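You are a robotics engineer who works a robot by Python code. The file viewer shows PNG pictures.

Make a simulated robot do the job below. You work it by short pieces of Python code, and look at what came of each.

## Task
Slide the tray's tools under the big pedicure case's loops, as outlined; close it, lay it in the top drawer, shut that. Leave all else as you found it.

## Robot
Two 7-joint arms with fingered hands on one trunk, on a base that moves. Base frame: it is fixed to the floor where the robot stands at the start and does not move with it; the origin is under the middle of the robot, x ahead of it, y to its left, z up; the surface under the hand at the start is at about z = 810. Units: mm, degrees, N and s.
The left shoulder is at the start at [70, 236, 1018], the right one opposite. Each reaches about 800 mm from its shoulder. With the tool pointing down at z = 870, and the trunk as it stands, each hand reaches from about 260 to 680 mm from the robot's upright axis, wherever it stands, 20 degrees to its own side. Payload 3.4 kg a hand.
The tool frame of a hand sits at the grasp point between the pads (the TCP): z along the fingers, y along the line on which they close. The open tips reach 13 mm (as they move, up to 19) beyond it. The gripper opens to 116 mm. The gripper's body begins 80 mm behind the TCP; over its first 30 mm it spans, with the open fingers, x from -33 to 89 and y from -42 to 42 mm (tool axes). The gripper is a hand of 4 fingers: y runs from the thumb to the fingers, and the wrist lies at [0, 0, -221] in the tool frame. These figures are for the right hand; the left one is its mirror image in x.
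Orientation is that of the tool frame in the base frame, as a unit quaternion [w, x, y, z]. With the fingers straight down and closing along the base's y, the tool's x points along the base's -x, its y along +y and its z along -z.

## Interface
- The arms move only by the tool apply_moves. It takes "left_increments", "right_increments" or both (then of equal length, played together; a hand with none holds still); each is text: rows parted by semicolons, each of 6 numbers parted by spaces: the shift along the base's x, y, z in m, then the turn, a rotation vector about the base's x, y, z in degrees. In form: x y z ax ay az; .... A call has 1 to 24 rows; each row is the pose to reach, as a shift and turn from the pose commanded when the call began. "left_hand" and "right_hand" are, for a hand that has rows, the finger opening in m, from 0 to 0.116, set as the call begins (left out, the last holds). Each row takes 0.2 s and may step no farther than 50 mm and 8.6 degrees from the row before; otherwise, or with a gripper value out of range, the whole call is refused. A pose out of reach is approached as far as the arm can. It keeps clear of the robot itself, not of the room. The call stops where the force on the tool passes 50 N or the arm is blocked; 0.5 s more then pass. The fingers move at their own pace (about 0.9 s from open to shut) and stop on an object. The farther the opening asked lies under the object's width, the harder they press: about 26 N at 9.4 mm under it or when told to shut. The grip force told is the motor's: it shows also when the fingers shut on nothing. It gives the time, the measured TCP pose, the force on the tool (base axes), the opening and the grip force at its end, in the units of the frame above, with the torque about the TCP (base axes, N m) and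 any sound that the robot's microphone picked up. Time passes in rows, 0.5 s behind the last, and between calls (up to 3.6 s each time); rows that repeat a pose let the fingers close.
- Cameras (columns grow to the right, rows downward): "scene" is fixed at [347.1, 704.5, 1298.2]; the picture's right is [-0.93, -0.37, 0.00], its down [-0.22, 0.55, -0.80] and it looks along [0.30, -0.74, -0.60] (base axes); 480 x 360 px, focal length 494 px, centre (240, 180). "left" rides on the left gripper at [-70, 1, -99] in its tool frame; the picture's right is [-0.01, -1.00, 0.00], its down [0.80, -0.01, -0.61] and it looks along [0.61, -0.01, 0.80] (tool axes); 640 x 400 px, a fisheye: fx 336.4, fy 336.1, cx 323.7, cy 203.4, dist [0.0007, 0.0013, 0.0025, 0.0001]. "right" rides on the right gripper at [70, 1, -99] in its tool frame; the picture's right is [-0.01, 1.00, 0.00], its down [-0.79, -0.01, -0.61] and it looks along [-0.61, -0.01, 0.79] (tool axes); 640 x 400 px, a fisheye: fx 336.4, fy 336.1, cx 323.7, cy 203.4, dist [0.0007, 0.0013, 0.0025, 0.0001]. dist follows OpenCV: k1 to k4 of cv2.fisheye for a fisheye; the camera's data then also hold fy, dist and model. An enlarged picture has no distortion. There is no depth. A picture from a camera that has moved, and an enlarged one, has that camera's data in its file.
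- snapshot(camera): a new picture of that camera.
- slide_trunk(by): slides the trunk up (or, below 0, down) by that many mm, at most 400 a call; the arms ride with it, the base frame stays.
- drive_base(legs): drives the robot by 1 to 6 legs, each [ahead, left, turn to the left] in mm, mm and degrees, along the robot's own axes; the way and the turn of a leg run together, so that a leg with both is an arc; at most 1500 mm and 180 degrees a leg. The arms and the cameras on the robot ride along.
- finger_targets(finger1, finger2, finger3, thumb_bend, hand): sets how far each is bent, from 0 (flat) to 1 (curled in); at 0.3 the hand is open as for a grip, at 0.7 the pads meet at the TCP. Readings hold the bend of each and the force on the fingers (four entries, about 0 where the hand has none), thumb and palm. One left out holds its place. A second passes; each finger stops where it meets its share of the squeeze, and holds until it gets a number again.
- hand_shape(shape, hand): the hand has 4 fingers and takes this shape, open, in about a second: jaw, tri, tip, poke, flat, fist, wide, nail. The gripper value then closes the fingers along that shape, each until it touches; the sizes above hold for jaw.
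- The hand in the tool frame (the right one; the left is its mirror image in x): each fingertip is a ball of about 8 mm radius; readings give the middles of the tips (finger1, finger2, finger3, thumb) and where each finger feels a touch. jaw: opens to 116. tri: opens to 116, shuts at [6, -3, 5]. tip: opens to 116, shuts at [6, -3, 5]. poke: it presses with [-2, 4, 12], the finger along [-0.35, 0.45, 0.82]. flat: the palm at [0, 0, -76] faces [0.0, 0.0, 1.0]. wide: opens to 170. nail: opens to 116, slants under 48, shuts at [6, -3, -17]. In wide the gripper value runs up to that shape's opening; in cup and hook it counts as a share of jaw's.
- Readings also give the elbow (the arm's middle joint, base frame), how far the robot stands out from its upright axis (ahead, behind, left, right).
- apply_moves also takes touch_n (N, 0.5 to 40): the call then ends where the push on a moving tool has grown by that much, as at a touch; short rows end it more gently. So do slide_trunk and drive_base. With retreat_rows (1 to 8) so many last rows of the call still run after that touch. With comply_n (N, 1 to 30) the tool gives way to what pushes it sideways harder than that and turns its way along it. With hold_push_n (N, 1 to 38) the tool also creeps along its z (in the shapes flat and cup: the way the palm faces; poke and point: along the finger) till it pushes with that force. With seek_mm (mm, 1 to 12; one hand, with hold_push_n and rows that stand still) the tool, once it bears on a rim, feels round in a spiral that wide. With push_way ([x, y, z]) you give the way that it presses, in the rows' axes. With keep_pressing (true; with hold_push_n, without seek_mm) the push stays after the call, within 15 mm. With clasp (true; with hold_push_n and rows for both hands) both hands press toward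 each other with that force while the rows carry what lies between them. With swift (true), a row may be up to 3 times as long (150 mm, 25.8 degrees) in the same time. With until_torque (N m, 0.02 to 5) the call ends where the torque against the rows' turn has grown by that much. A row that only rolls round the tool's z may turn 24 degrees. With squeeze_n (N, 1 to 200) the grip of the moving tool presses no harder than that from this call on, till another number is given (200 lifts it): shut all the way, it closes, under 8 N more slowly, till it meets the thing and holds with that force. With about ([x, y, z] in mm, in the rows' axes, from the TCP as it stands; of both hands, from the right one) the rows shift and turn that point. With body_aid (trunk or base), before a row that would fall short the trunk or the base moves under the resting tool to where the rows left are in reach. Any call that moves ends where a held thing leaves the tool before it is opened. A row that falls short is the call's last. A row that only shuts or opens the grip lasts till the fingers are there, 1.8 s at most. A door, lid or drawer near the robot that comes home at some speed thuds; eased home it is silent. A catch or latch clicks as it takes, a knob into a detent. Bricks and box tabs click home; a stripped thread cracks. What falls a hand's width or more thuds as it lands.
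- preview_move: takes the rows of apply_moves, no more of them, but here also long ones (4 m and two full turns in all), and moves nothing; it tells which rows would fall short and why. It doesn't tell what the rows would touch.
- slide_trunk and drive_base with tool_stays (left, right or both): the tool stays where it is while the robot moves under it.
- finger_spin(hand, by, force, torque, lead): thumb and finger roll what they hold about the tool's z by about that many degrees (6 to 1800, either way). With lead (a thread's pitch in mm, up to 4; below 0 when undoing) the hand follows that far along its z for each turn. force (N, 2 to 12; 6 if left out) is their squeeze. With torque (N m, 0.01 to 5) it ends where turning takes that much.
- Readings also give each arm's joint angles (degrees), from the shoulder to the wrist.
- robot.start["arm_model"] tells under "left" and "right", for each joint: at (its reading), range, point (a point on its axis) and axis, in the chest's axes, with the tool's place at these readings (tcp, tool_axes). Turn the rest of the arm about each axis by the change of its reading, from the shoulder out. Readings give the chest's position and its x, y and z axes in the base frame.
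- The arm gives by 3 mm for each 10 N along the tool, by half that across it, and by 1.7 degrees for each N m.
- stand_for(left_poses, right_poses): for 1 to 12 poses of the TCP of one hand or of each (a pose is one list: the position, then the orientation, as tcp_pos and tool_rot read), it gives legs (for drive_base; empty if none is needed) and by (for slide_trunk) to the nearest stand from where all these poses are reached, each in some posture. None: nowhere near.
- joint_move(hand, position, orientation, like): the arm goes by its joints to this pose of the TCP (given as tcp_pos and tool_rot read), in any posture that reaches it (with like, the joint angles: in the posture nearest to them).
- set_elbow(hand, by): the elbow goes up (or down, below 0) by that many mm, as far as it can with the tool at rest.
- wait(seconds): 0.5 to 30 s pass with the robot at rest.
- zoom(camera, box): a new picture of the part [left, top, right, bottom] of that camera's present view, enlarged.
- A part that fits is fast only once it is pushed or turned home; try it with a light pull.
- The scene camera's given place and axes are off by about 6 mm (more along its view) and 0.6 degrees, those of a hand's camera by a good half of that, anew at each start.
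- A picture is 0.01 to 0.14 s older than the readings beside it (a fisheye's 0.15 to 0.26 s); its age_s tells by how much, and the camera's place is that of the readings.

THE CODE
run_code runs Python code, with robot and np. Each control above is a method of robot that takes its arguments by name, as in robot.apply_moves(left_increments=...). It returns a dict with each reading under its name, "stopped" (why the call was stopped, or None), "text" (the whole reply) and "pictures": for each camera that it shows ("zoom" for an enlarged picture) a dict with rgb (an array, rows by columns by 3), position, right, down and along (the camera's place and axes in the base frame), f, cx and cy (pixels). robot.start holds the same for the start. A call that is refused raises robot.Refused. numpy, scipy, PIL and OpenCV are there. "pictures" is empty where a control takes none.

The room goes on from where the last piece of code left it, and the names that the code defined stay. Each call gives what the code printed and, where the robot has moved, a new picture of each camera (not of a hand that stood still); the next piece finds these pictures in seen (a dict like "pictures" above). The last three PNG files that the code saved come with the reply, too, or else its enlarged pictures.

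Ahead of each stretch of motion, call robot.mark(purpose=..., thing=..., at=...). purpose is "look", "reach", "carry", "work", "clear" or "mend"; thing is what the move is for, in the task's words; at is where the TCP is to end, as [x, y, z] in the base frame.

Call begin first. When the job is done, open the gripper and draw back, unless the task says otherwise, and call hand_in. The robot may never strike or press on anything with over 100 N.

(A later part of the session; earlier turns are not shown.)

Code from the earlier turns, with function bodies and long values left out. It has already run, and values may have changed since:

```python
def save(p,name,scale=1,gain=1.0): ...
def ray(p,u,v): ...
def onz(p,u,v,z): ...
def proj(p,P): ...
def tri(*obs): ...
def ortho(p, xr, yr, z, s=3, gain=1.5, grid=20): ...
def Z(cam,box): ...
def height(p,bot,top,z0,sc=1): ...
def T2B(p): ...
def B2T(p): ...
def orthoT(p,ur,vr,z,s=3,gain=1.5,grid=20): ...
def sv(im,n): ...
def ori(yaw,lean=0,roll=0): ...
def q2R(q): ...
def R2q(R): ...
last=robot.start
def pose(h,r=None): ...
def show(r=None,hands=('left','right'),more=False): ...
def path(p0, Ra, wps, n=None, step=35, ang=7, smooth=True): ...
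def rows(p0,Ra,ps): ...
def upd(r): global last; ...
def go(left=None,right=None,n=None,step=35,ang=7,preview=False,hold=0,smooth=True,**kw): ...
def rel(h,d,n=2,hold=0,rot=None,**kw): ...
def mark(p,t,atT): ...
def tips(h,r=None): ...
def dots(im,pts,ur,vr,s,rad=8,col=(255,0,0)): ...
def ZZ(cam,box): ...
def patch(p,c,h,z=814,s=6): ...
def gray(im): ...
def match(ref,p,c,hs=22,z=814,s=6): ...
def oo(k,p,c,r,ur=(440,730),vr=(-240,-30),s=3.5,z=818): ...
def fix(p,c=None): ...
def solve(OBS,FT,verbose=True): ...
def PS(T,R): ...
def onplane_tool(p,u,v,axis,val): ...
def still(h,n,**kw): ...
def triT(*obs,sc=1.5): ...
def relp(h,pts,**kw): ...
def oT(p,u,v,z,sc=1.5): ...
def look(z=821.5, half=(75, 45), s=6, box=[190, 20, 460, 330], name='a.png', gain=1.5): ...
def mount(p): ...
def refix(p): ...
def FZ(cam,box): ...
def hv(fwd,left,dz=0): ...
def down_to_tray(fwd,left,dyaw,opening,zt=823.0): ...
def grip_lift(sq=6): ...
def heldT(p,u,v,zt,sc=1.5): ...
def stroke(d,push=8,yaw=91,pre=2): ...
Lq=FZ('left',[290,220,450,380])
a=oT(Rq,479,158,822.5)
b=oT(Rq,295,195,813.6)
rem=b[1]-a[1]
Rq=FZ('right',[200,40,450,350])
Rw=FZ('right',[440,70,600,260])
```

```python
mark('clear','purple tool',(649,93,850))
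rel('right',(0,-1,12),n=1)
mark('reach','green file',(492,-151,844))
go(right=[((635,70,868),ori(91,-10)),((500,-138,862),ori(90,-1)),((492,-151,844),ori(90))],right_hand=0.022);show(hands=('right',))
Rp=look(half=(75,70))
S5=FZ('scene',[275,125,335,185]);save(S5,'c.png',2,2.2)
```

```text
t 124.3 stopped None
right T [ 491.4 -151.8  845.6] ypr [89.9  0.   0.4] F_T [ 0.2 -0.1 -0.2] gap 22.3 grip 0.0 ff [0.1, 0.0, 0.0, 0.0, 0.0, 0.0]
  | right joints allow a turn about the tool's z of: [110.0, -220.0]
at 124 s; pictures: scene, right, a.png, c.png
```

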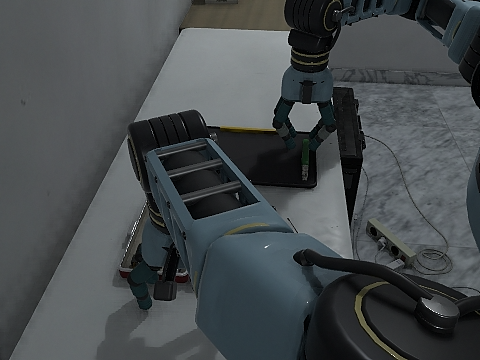

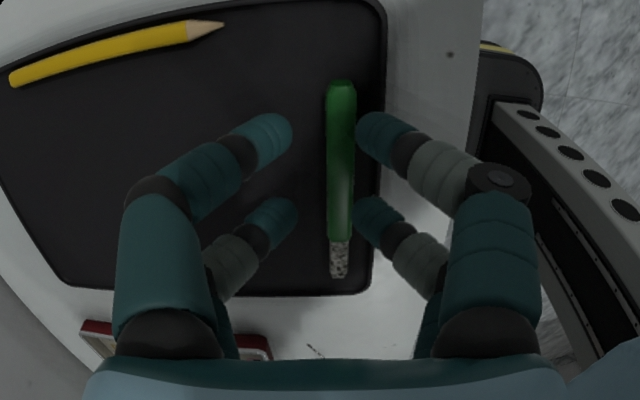

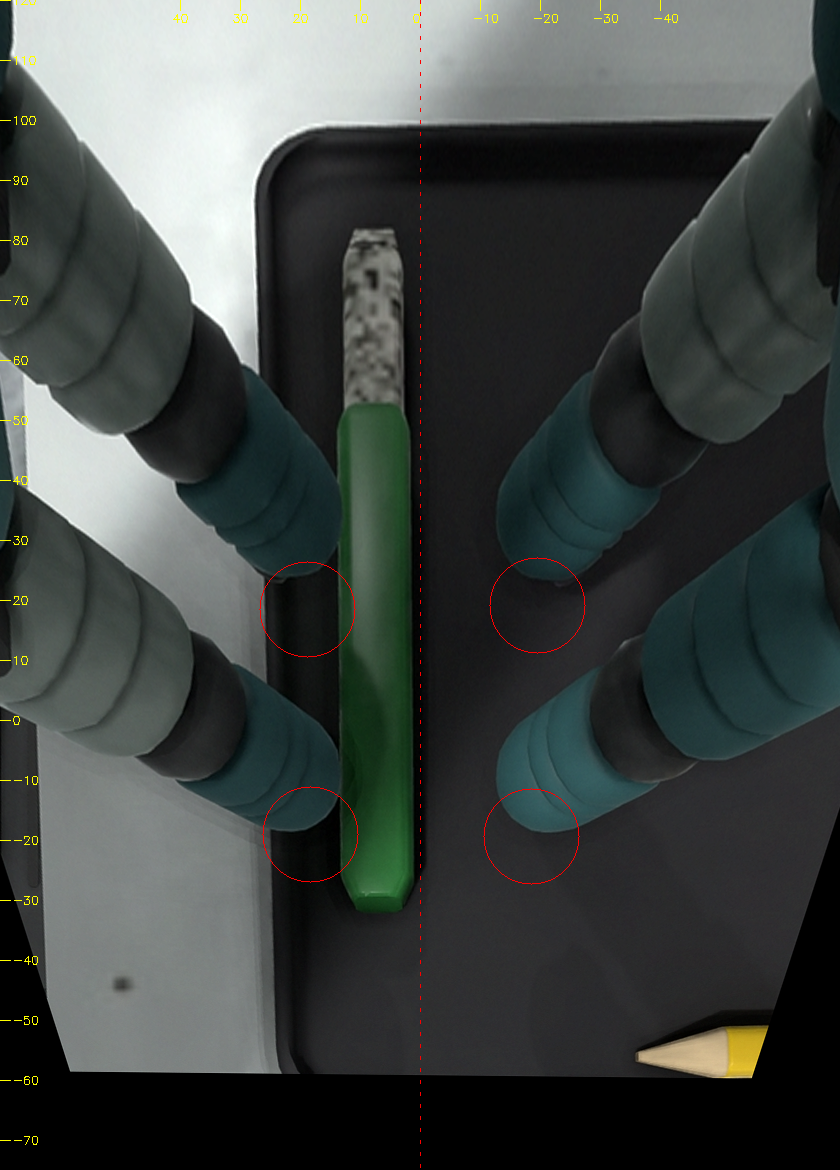

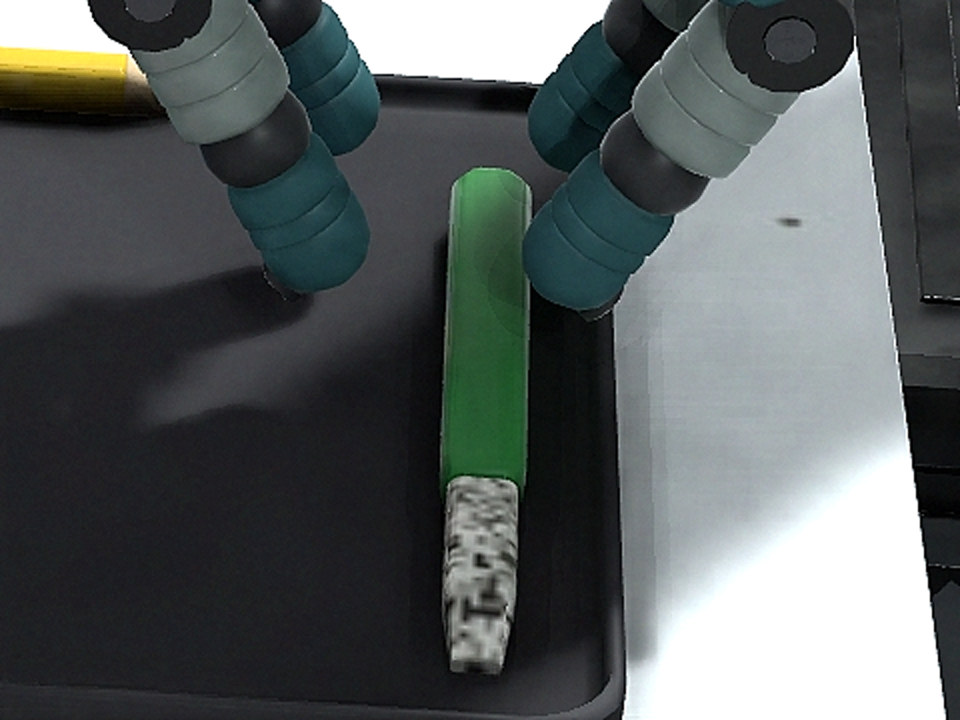

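```python
mark('reach','green file',(504,-142,827.5))
z=B2T(pose('right')[0])[2]
pts=[hv(f,l,zz-z) for f,l,zz in [(4,0,843),(8,0,840),(10,0,837),(10,-1.5,835),(10,-4.5,834),(10,-7.5,833),(10,-10,831.5),(10,-12,829.5),(10,-12.5,827),(10,-12.5,825),(10,-12.5,823)]]
relp('right',pts,touch_n=2.0);show(hands=('right',))
Rp=look(half=(75,70))
```

```text
t 126.8 stopped stopped in row 10 (right hand): the force on the tool changed by as much as was asked; the commanded pose now lies on the row's line, as far along as the tool got
right T [ 504.2 -141.3  829. ] ypr [89.9  0.   0.4] F_T [ 0.2 -0.5  0.1] gap 22.4 grip 0.0 ff [0.1, 0.0, 0.0, 0.0, 0.1, 0.1]
  | right joints allow a turn about the tool's z of: [110.0, -220.0]
  | stopped in row 10 (right hand): the force on the tool changed by as much as was asked; the commanded pose now lies on the row's line, as far along as the tool got
at 127 s; pictures: scene, right, a.png
```

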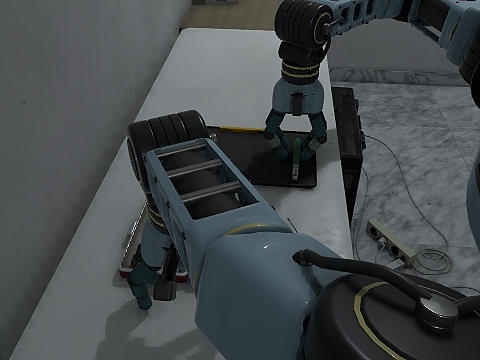

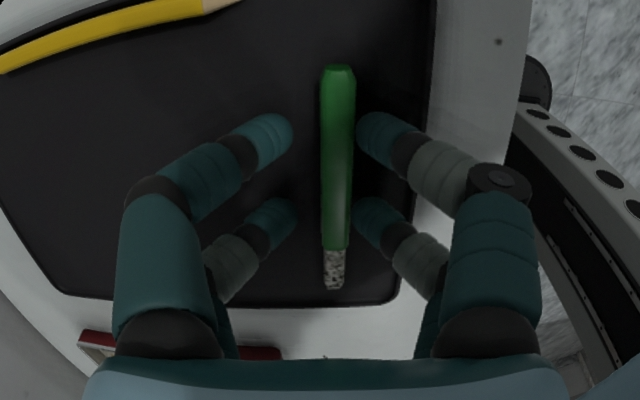

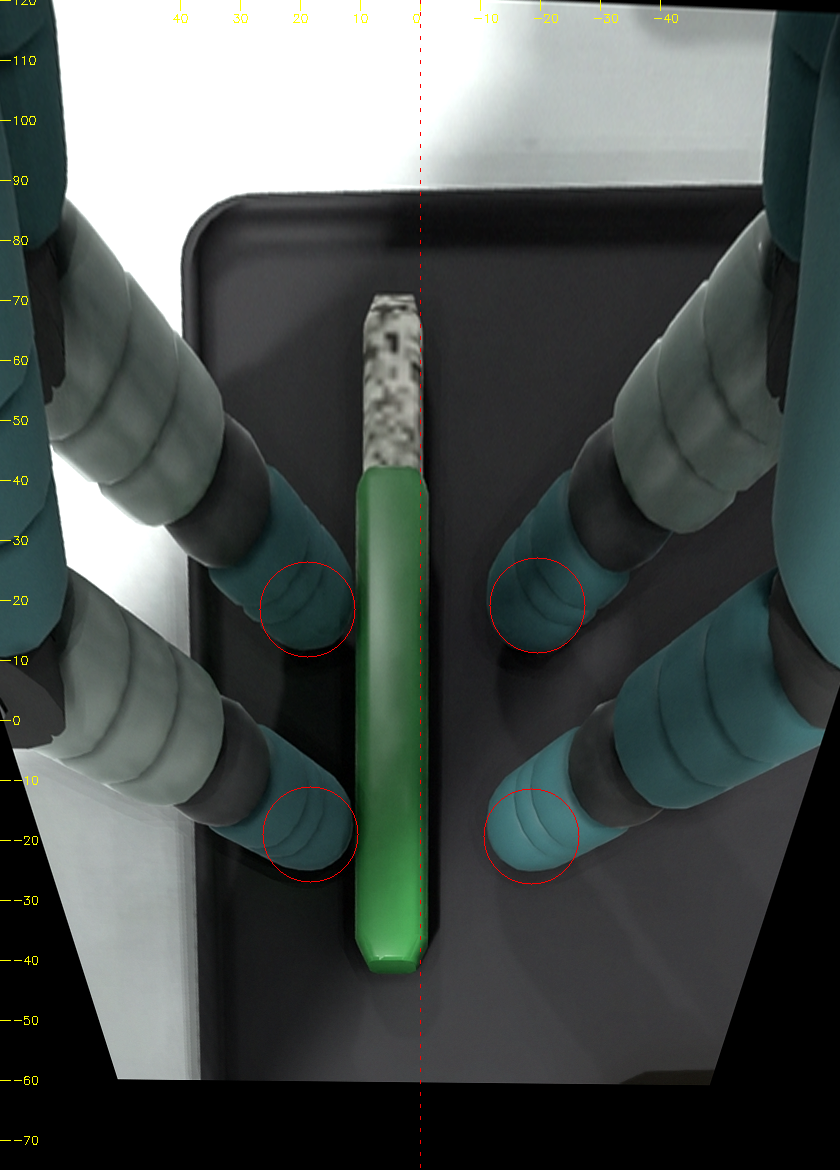

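```python
mark('carry','green file',(675.5,64,844))
ok=grip_lift(6)
if ok:
    go(right=[((513,-126,860),ori(90,-1)),((658,15,863),ori(91,-7)),((674.5,60,858),ori(91,-8)),((675.5,64,844),ori(91,-8))]);show(hands=('right',),more=True)
Rq=FZ('right',[200,40,450,350]);save(Rq,'a.png',1.5,1.5)
Lq=FZ('left',[330,220,490,380]);save(Lq,'c.png',1.5,1.5)
```

```text
t 128.6 stopped None
right T [ 504.1 -141.8  828.9] ypr [89.9  0.   0.4] F_T [1.  1.4 2.4] gap 7.5 grip 6.2 ff [5.8, 5.0, 4.9, 0.1, 6.5, 0.0]
  | right joints allow a turn about the tool's z of: [110.0, -220.0]
t 129.6 stopped None
right T [ 504.1 -141.7  841.9] ypr [89.9  0.   0.4] F_T [ 0.1  0.2 -0.5] gap 7.5 grip 6.1 ff [5.4, 4.6, 4.6, 0.0, 5.5, 0.0]
  | right joints allow a turn about the tool's z of: [110.0, -220.0]
t 132.9 stopped None
right T [674.6  64.8 844. ] ypr [90.8  7.8 -0. ] F_T [ 1.   0.2 -0.2] gap 7.7 grip 6.5 ff [5.1, 4.3, 4.4, 0.0, 5.1, 0.0]
   tips [[19.6, 11.8, 5.3], [-18.9, 13.1, 3.5], [-18.8, -11.3, 3.8], [19.2, -11.2, 4.0]] j [98.0, 12.9, -94.4, 71.6, -86.3, 96.5, 57.3] elbow [ 491. -150. 1059.] tq [0.03, -0.02, 0.0]
  | right joints allow a turn about the tool's z of: [110.0, -220.0]
at 133 s; pictures: scene, right, a.png, c.png
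```

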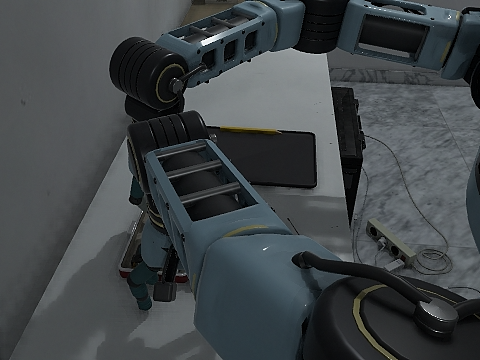

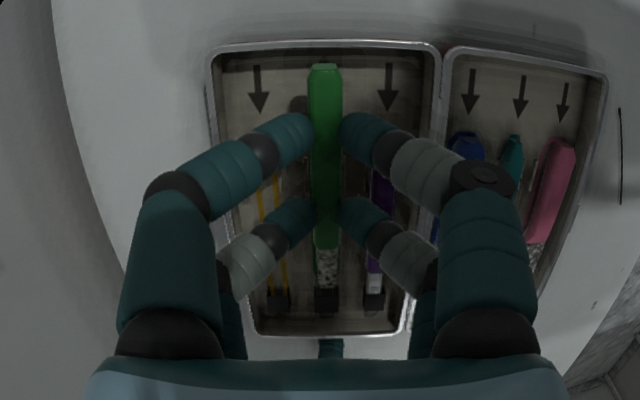

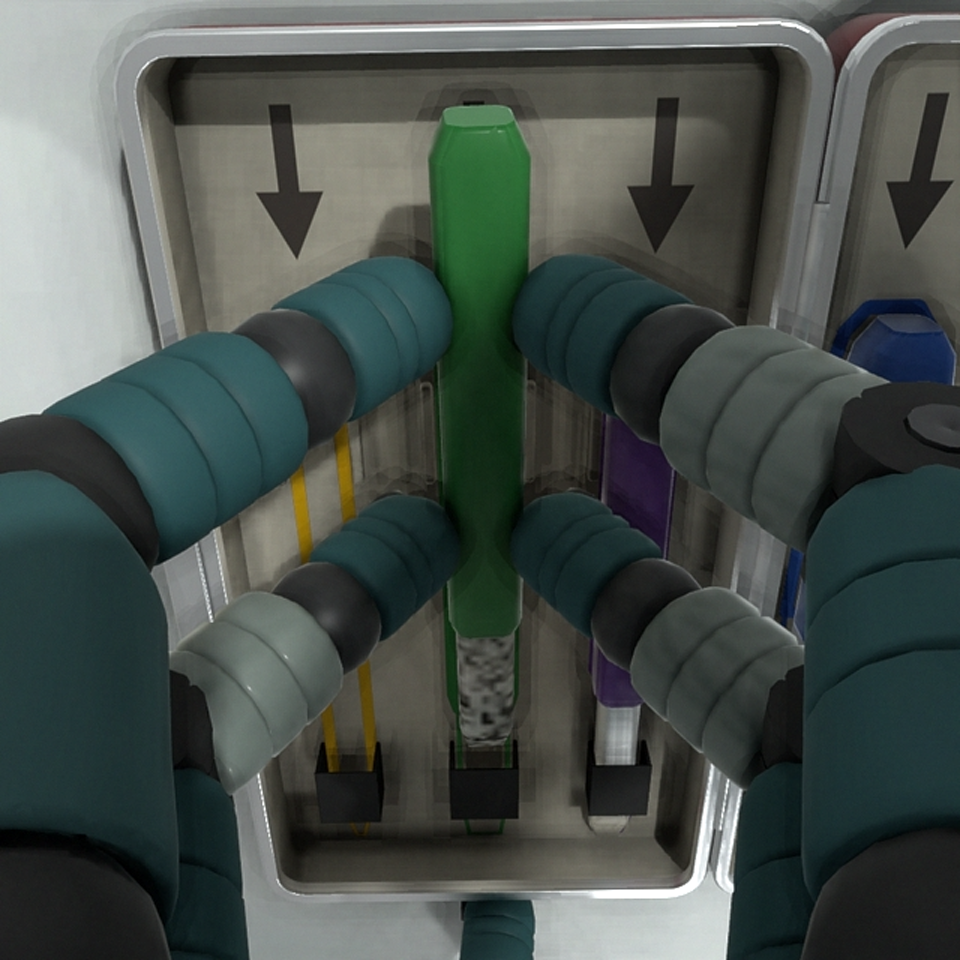

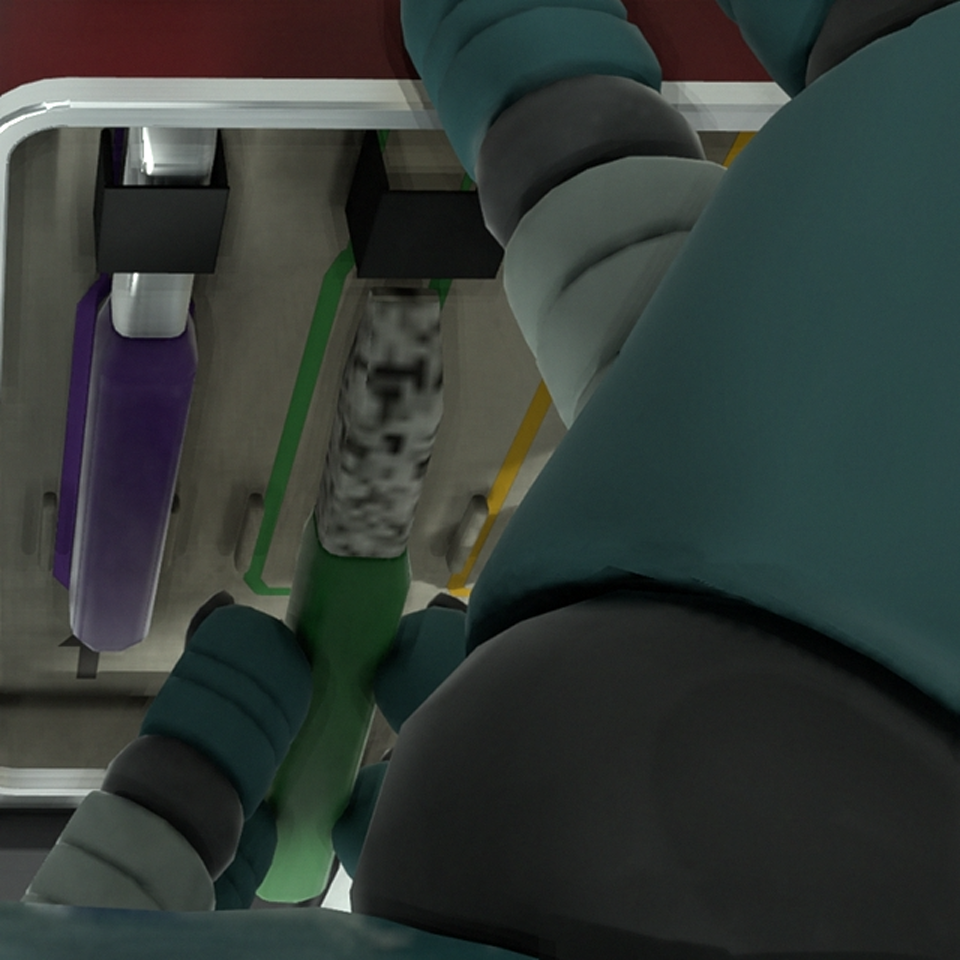

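```python
print('tip',triT((Rq,487,746),(Lq,405,296)),'junction',triT((Rq,486,636),(Lq,364,556)))
print('loop rear top (near corner)',triT((Rq,518,768),(Lq,358,277)),'centre',oT(Rq,484,768,821.5))
print('outline tip',oT(Rq,485,833,813.6),'arrow',oT(Rq,474,102,813.6),'rear',heldT(Rq,478,125,7))
```

```text
tip (array([673.1, 140.2, 820. ]), [1.0, 1.0]) junction (array([673.9, 104.6, 831.2]), [0.9, 0.9])
loop rear top (near corner) (array([667. , 145. , 821.1]), [1.1, 1.1]) centre [672.8 144.2 821.5]
outline tip [672.2 171.6 813.6] arrow [675.1  24.  813.6] rear (array([40.5,  0.3,  7. ]), array([674.9,  23.7, 842.5]))
at 133 s; pictures: none, as the robot has not moved
```

```python
mark('work','green file under its loop',(675,76,839.5))
relp('right',[(0.3,0,-2.5),(0.4,1,-4.6),(0.4,3.5,-4.7),(0.4,6,-4.7),(0.3,8.5,-4.7),(0.3,11,-4.7)],touch_n=2.5);show(hands=('right',))
Rz=FZ('right',[285,260,365,335]);save(Rz,'b.png',1.2,2.2)
Lq=FZ('left',[330,220,490,380]);save(Lq,'c.png',1.5,1.5)
```

```text
t 134.5 stopped None
right T [674.9  74.7 840.9] ypr [90.8  7.8 -0. ] F_T [-0.1  0.   0.1] gap 7.7 grip 6.4 ff [5.1, 4.2, 4.4, 0.1, 5.1, 0.1]
  | right joints allow a turn about the tool's z of: [110.0, -220.0]
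at 134 s; pictures: scene, right, b.png, c.png
```

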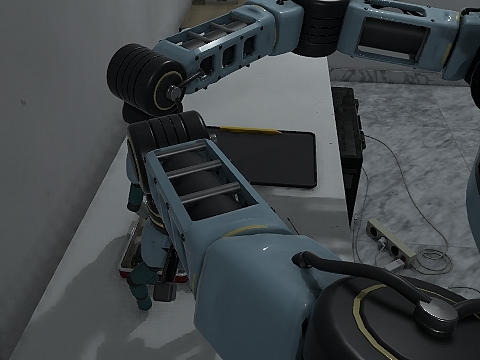

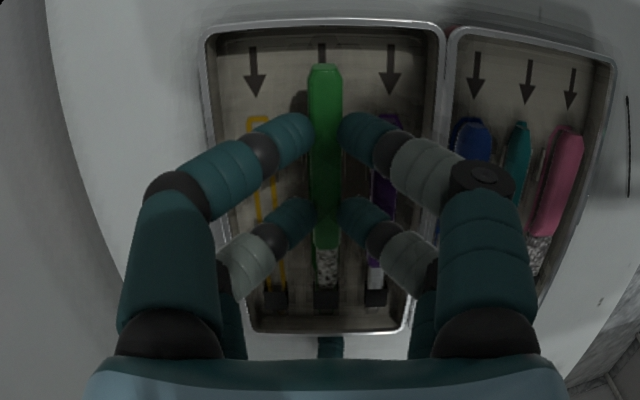

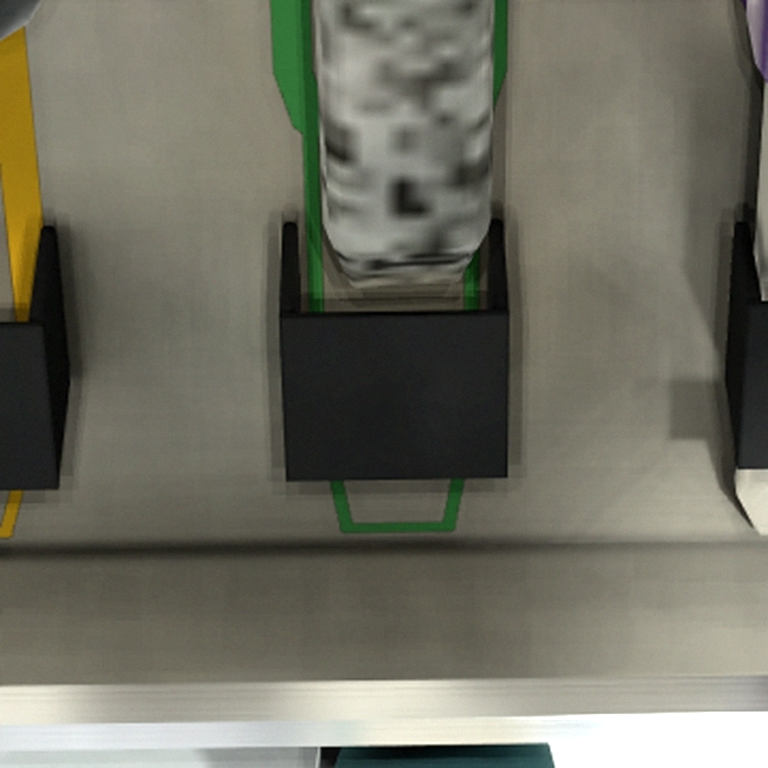

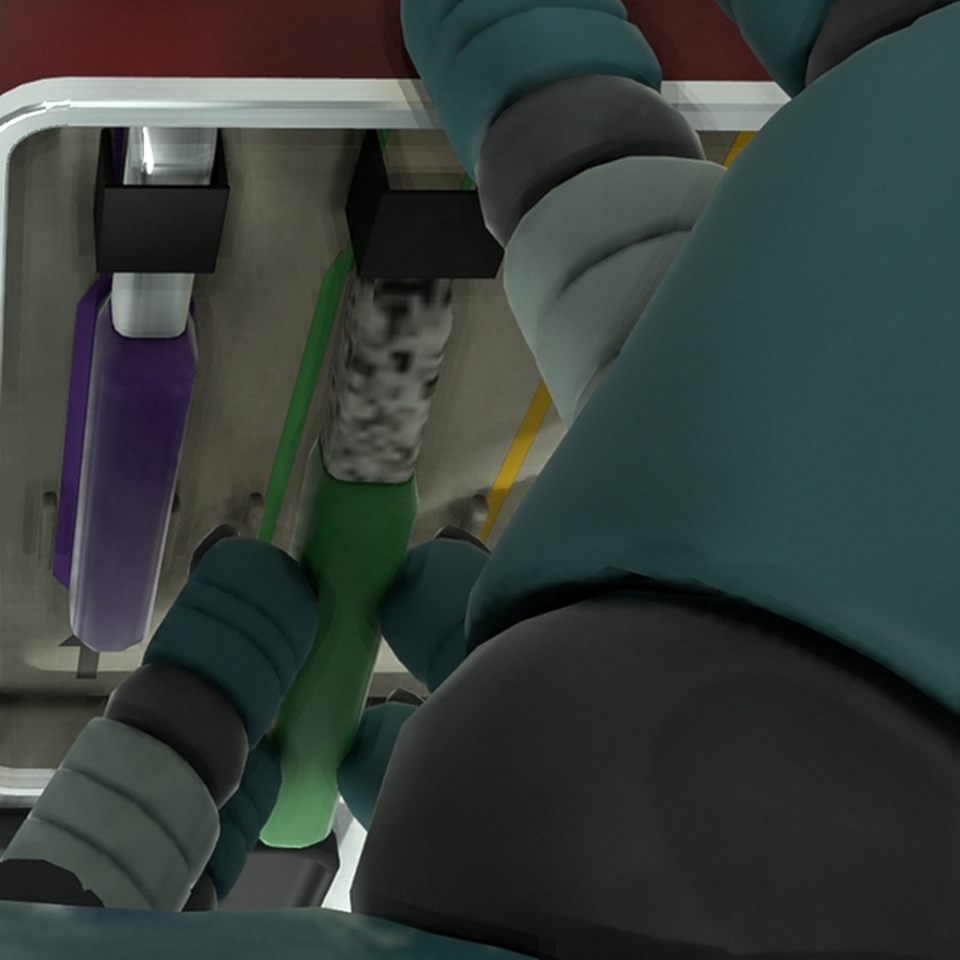

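```python
relp('right',[(0.7,1.5,-0.8),(0.7,4.5,-1)],touch_n=2.5);show(hands=('right',))
still('right',1,right_hand=0.018);show(hands=('right',))
Rq=FZ('right',[200,40,450,350]);save(Rq,'a.png',1.5,1.5)
```

```text
t 135.3 stopped None
right T [675.3  79.  839.3] ypr [90.8  7.8 -0. ] F_T [ 0.1 -2.1 -0.5] gap 7.7 grip 6.0 ff [5.0, 4.3, 4.3, 0.1, 5.1, 0.1]
  | right joints allow a turn about the tool's z of: [110.0, -220.0]
t 136.4 stopped None
right T [675.3  79.2 839.3] ypr [90.8  7.8 -0. ] F_T [-0.4 -0.5 -0.5] gap 17.1 grip 0.0 ff [0.0, 0.0, 0.0, 0.0, 0.0, 0.1]
  | right joints allow a turn about the tool's z of: [110.0, -220.0]
at 136 s; pictures: scene, right, a.png
```

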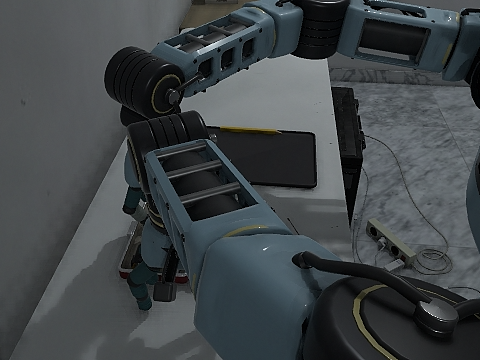

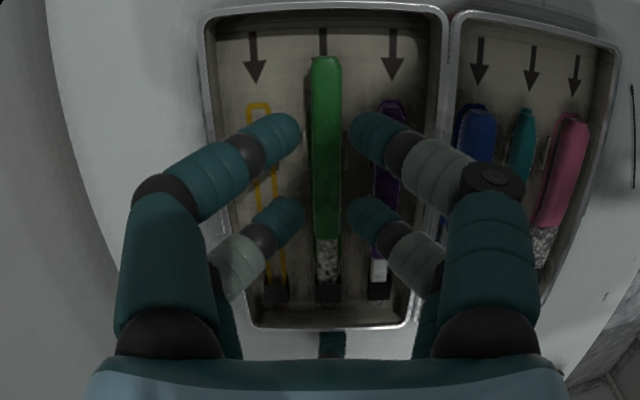

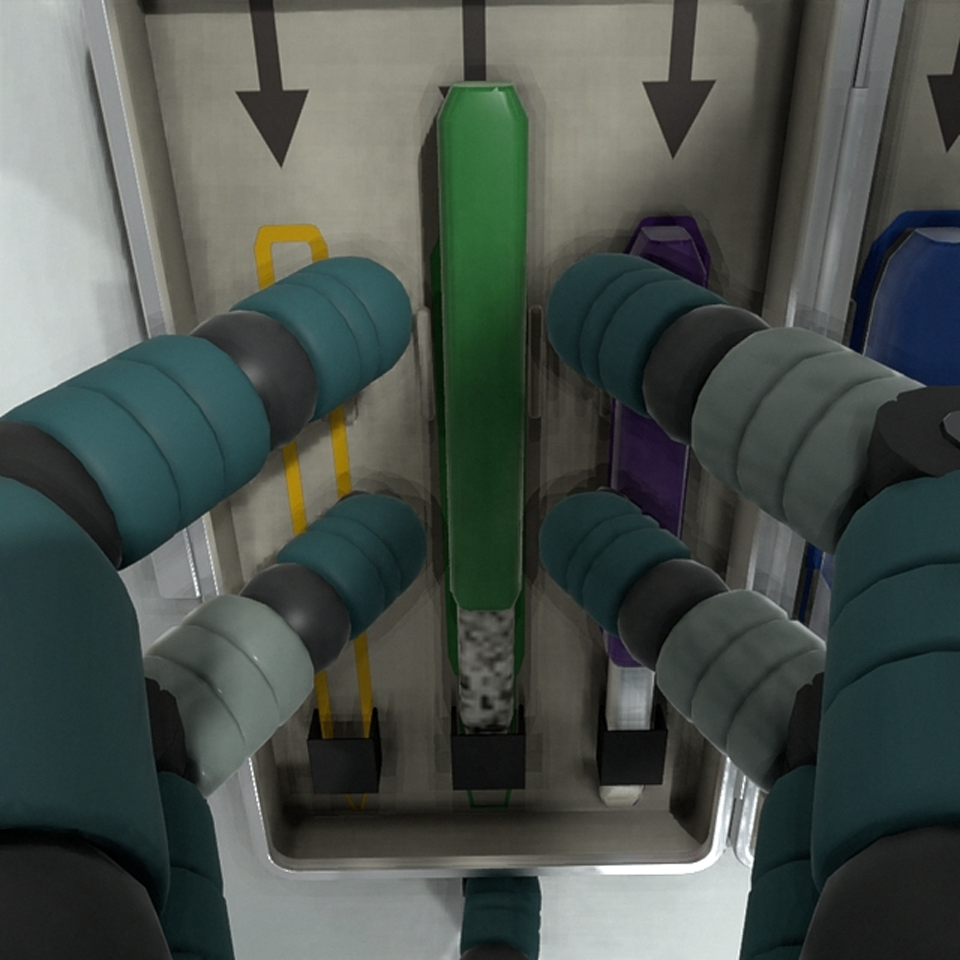

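```python
a=oT(Rq,483,87,822.5);b=oT(Rq,289,233,813.6);rem=b[1]-a[1];print(a,b,rem)
mark('work','green file under its loop',(675,76+rem,838))
relp('right',[(0,-1,5)])
relp('right',[(0,-2,0),(0,-4,0),(0,-5,-1),(0,-5,-3),(0,-5,-5),(0,-5,-7),(0,-5,-9),(0,-5,-11)],right_hand=0.0,squeeze_n=10,touch_n=3);show(hands=('right',))
assert 'force' in (last['stopped'] or '')
stroke(rem+5,push=10);show()
Rq=FZ('right',[200,20,450,350]);save(Rq,'a.png',1.5,1.5)
```

```text
[674.8  35.4 822.5] [702.7  55.6 813.6] 20.200000000000003
t 139.2 stopped stopped in row 8 (right hand): the force on the tool changed by as much as was asked; the commanded pose now lies on the row's line, as far along as the tool got
right T [677.4  74.6 838.6] ypr [90.7  7.9 -0.1] F_T [0.6 0.8 1.1] gap 0.0 grip 8.4 ff [0.1, 0.0, 0.0, 0.0, 0.0, 0.0]
  | right joints allow a turn about the tool's z of: [110.0, -220.0]
  | stopped in row 8 (right hand): the force on the tool changed by as much as was asked; the commanded pose now lies on the row's line, as far along as the tool got
t 141.8 stopped None
left T [619.8 204.3 828.6] ypr [91.2  6.   0.1] F_T [-0.5  4.   0.7] gap 84.1 grip 0.1 ff [0.1, 0.6, 2.4, 0.1, 0.0, 0.0]
right T [676.1  97.5 837.5] ypr [90.6  7.8 -0.2] F_T [ 0.7 -6.5 11.5] gap 0.0 grip 10.2 ff [0.0, 0.1, 0.1, 0.0, 0.1, 0.1]
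  | right joints allow a turn about the tool's z of: [110.0, -230.0]
at 142 s; pictures: scene, right, a.png
```

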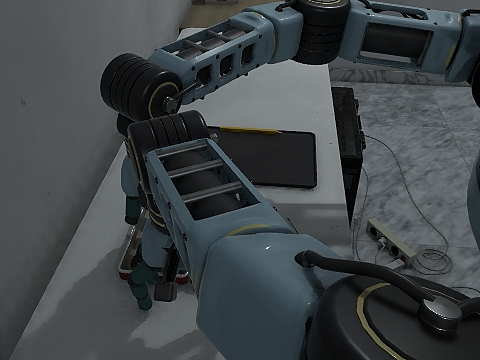

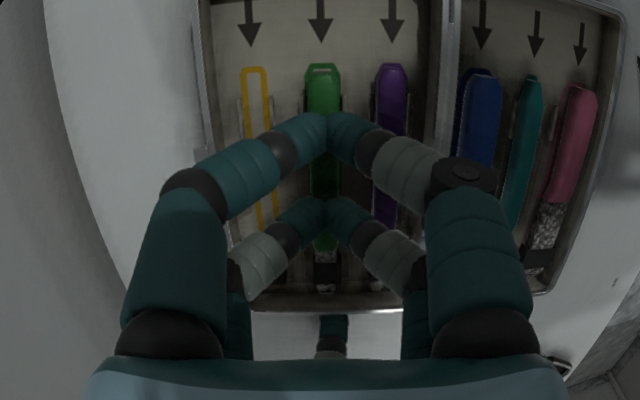

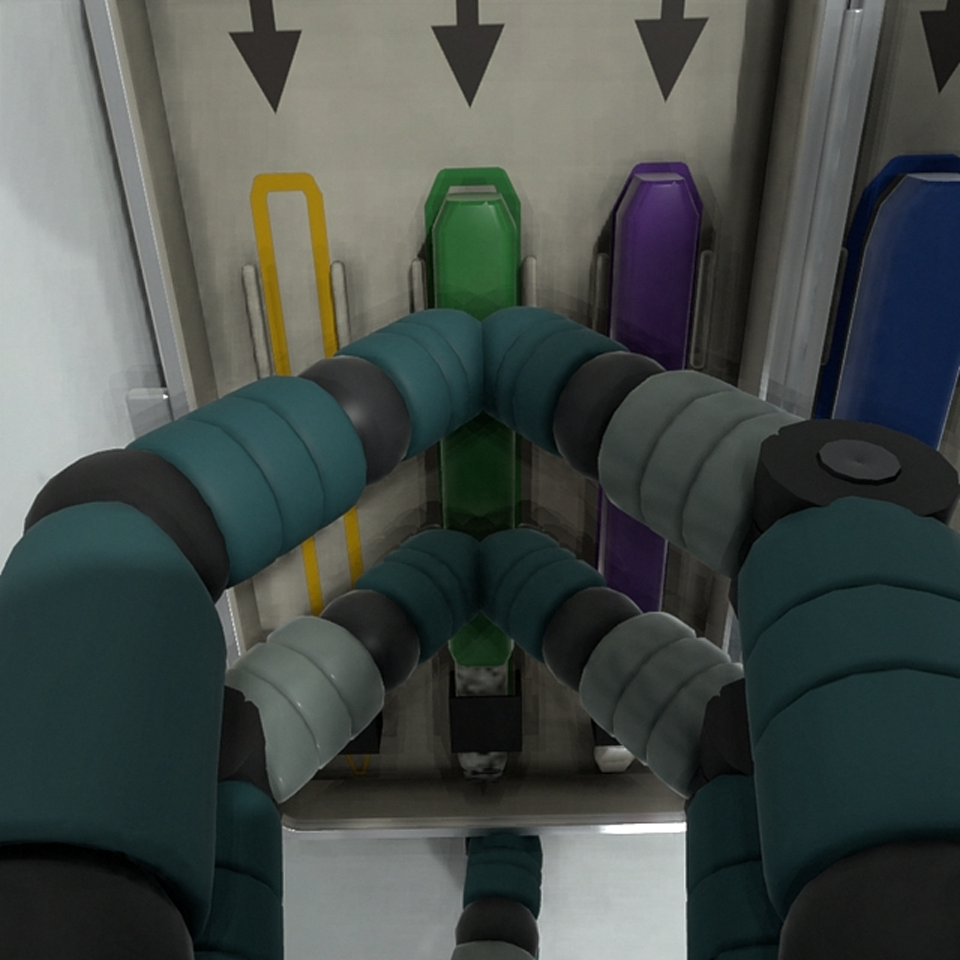

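```python
mark('clear','green file',(676,93,852))
rel('right',(0,-3,15),n=1)
mark('reach','yellow pencil',(616,-190,844))
Wp=[((668,60,872),ori(100,-6)),((622,-170,868),ori(172,0)),((616,-190,844),ori(179.3))]
go(right=Wp,preview=True)
go(right=Wp,right_hand=0.018);show(hands=('right',),more=True)
Rp=look(z=820,half=(75,70))
Rz=FZ('right',[230,50,330,150]);save(Rz,'b.png',1.3,2.0)
S5=FZ('scene',[205,105,295,170]);save(S5,'c.png',2,2.0)
```

```text
15 every row is in reach
right fingertips at the last pose, as now bent (base frame): [[664.0, -32.0, 839.0], [627.0, -41.0, 840.0], [624.0, -30.0, 840.0], [661.0, -21.0, 840.0]]
t 146.7 stopped None
right T [ 615.7 -191.3  844.7] ypr [179.3  -0.1  -0.1] F_T [-0.3 -1.2  0.6] gap 17.8 grip 0.0 ff [0.0, 0.1, 0.0, 0.0, 0.0, 0.0]
   tips [[18.9, 17.5, 4.9], [-19.4, 16.7, 4.4], [-18.8, -16.9, 4.9], [19.3, -16.9, 5.3]] j [94.3, 65.5, -87.9, 103.0, -86.8, 95.3, -51.4] elbow [ 358. -352. 1034.] tq [-0.02, -0.01, -0.01]
  | right joints allow a turn about the tool's z of: [220.0, -120.0]
at 147 s; pictures: scene, right, a.png, b.png, c.png
```

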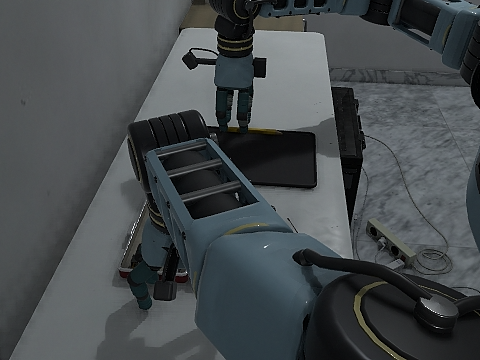

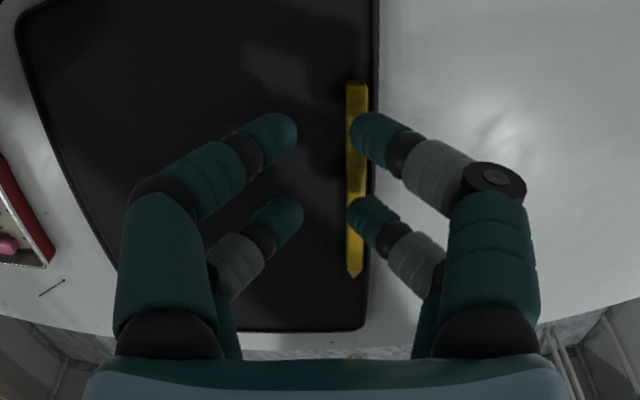

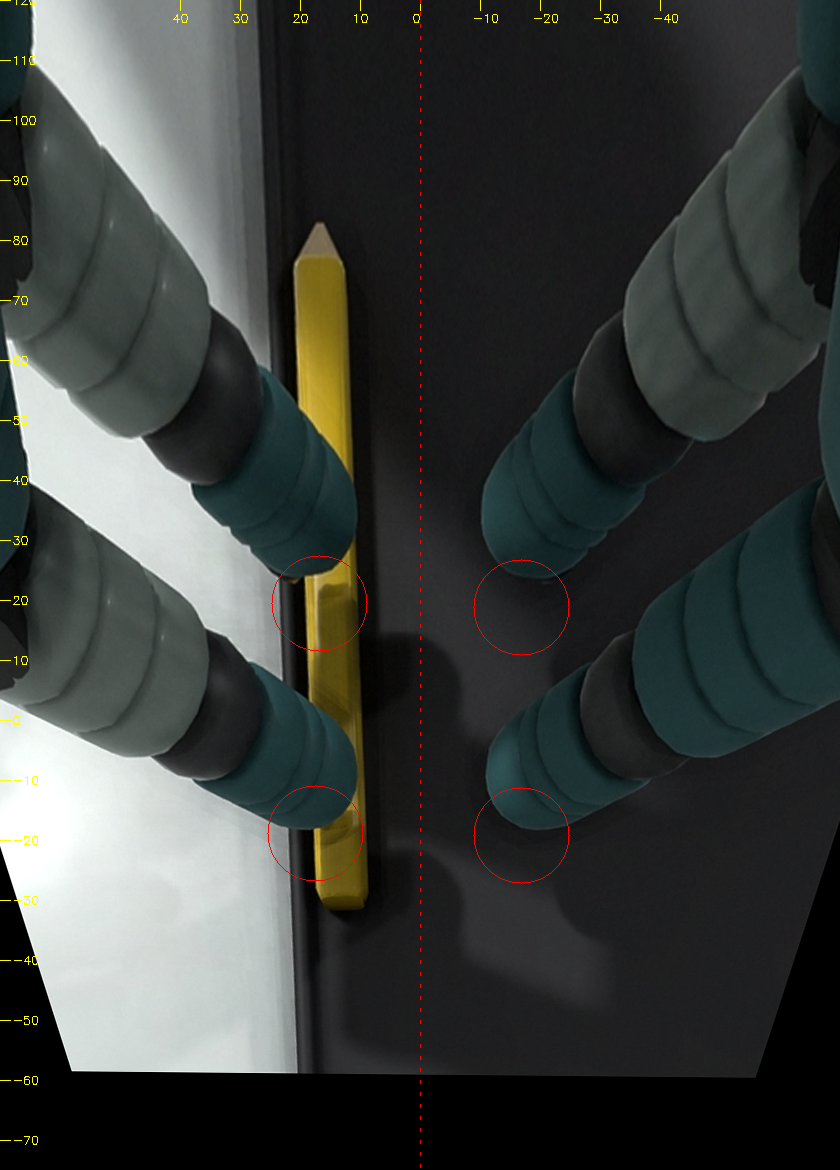

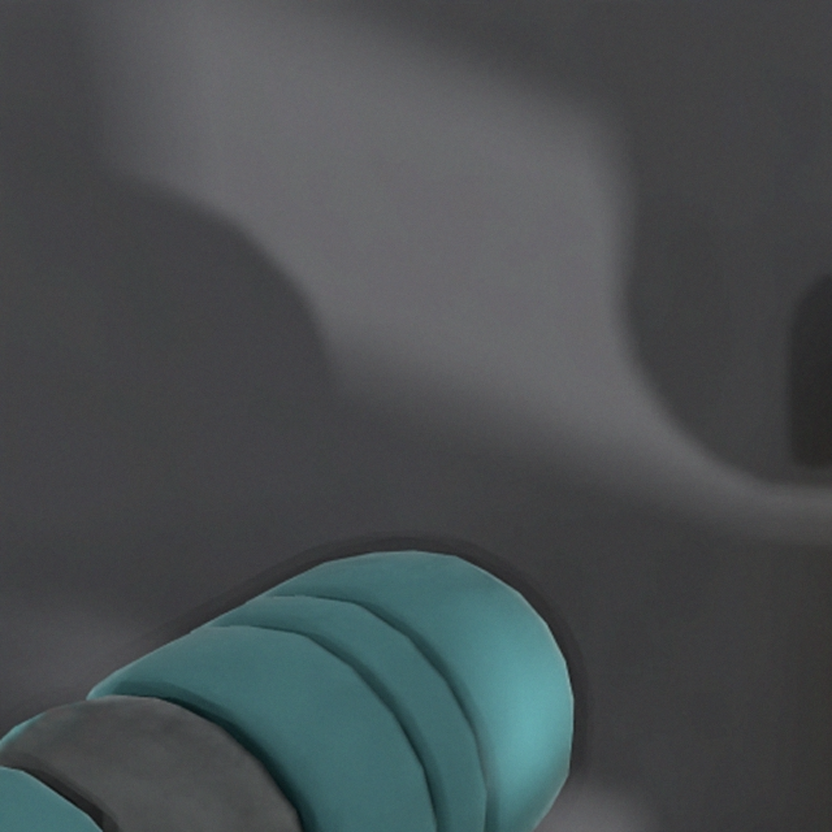

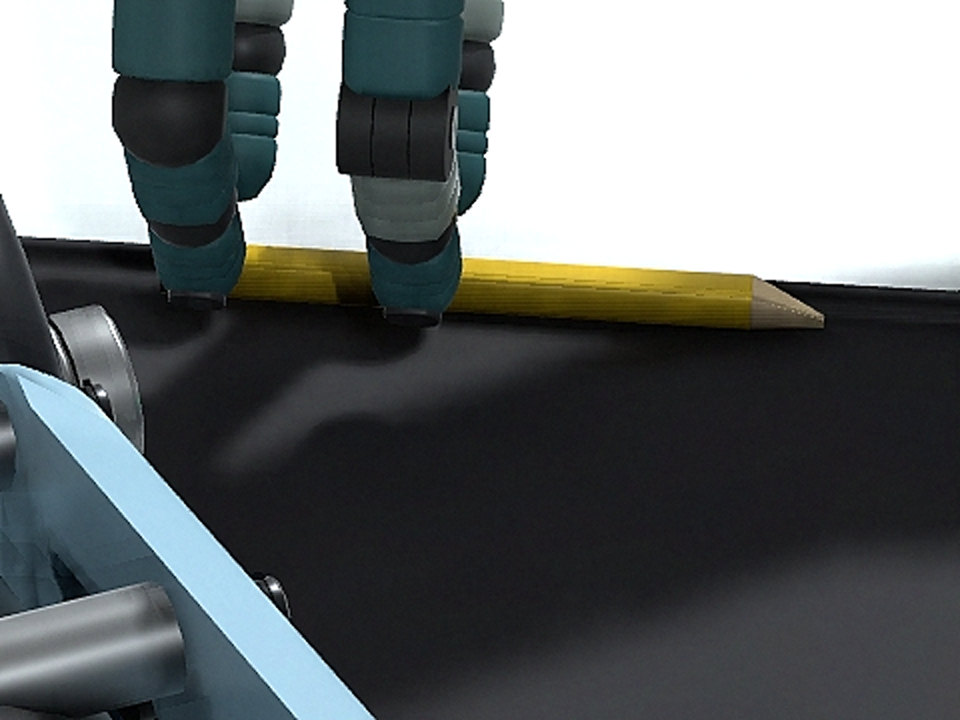

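```python
mark('work','yellow pencil (draw it off the rim)',(616,-171,833))
down_to_tray(0,2.2,2.0,0.018,zt=826);show(hands=('right',))
assert 'force' in (last['stopped'] or '')
d=hv(0,-22);relp('right',[d*(i+1)/6 for i in range(6)],hold_push_n=1.5);show(hands=('right',))
Rp=look(z=820,half=(75,70))
```

```text
t 148.3 stopped stopped in row 6 (right hand): the force on the tool changed by as much as was asked; the commanded pose now lies on the row's line, as far along as the tool got
right T [ 616.9 -192.4  835.1] ypr [-178.8    0.1   -0.2] F_T [ 0.7 -0.5  1. ] gap 17.6 grip 0.0 ff [0.5, 0.6, 0.1, 0.1, 0.1, 0.0]
  | right joints allow a turn about the tool's z of: [220.0, -110.0]
  | stopped in row 6 (right hand): the force on the tool changed by as much as was asked; the commanded pose now lies on the row's line, as far along as the tool got
t 150.0 stopped None
right T [ 615.7 -170.3  835.5] ypr [-178.8    0.1   -0.1] F_T [0.3 0.3 1. ] gap 18.0 grip 0.0 ff [0.5, 0.1, 0.0, 0.1, 0.1, 0.1]
  | right joints allow a turn about the tool's z of: [220.0, -120.0]
at 150 s; pictures: scene, right, a.png
```

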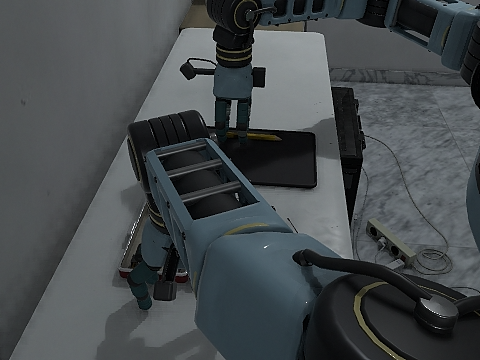

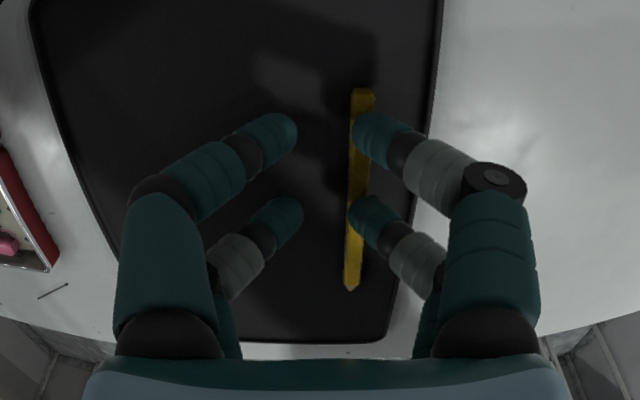

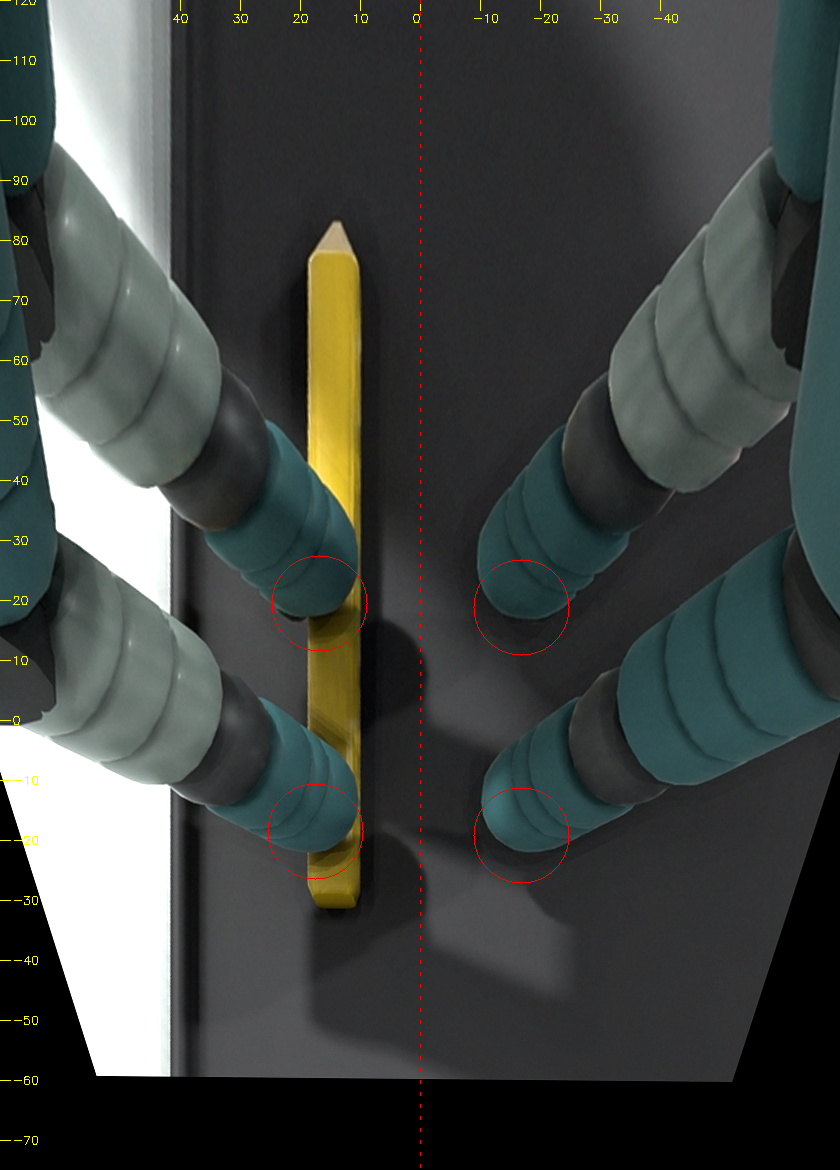

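```python
mark('reach','yellow pencil',(616,-180.5,827.5))
relp('right',[hv(0,0.5,2.5),hv(0,5,2.5),hv(0,9,1)])
relp('right',[hv(0,1.2,-2),hv(0,1.3,-4.5),hv(0,1.3,-7),hv(0,1.3,-9.5),hv(0,1.3,-12),hv(0,1.3,-14)],touch_n=2.0);show(hands=('right',))
Rp=look(z=820,half=(75,70))
```

```text
t 152.7 stopped stopped in row 6 (right hand): the force on the tool changed by as much as was asked; the commanded pose now lies on the row's line, as far along as the tool got
right T [ 616.1 -179.6  828.1] ypr [-178.6    0.    -0.2] F_T [-1.4  0.5  0. ] gap 18.9 grip 0.1 ff [0.0, 0.1, 0.1, 0.0, 0.0, 0.0]
  | right joints allow a turn about the tool's z of: [220.0, -120.0]
  | stopped in row 6 (right hand): the force on the tool changed by as much as was asked; the commanded pose now lies on the row's line, as far along as the tool got
at 153 s; pictures: scene, right, a.png
```

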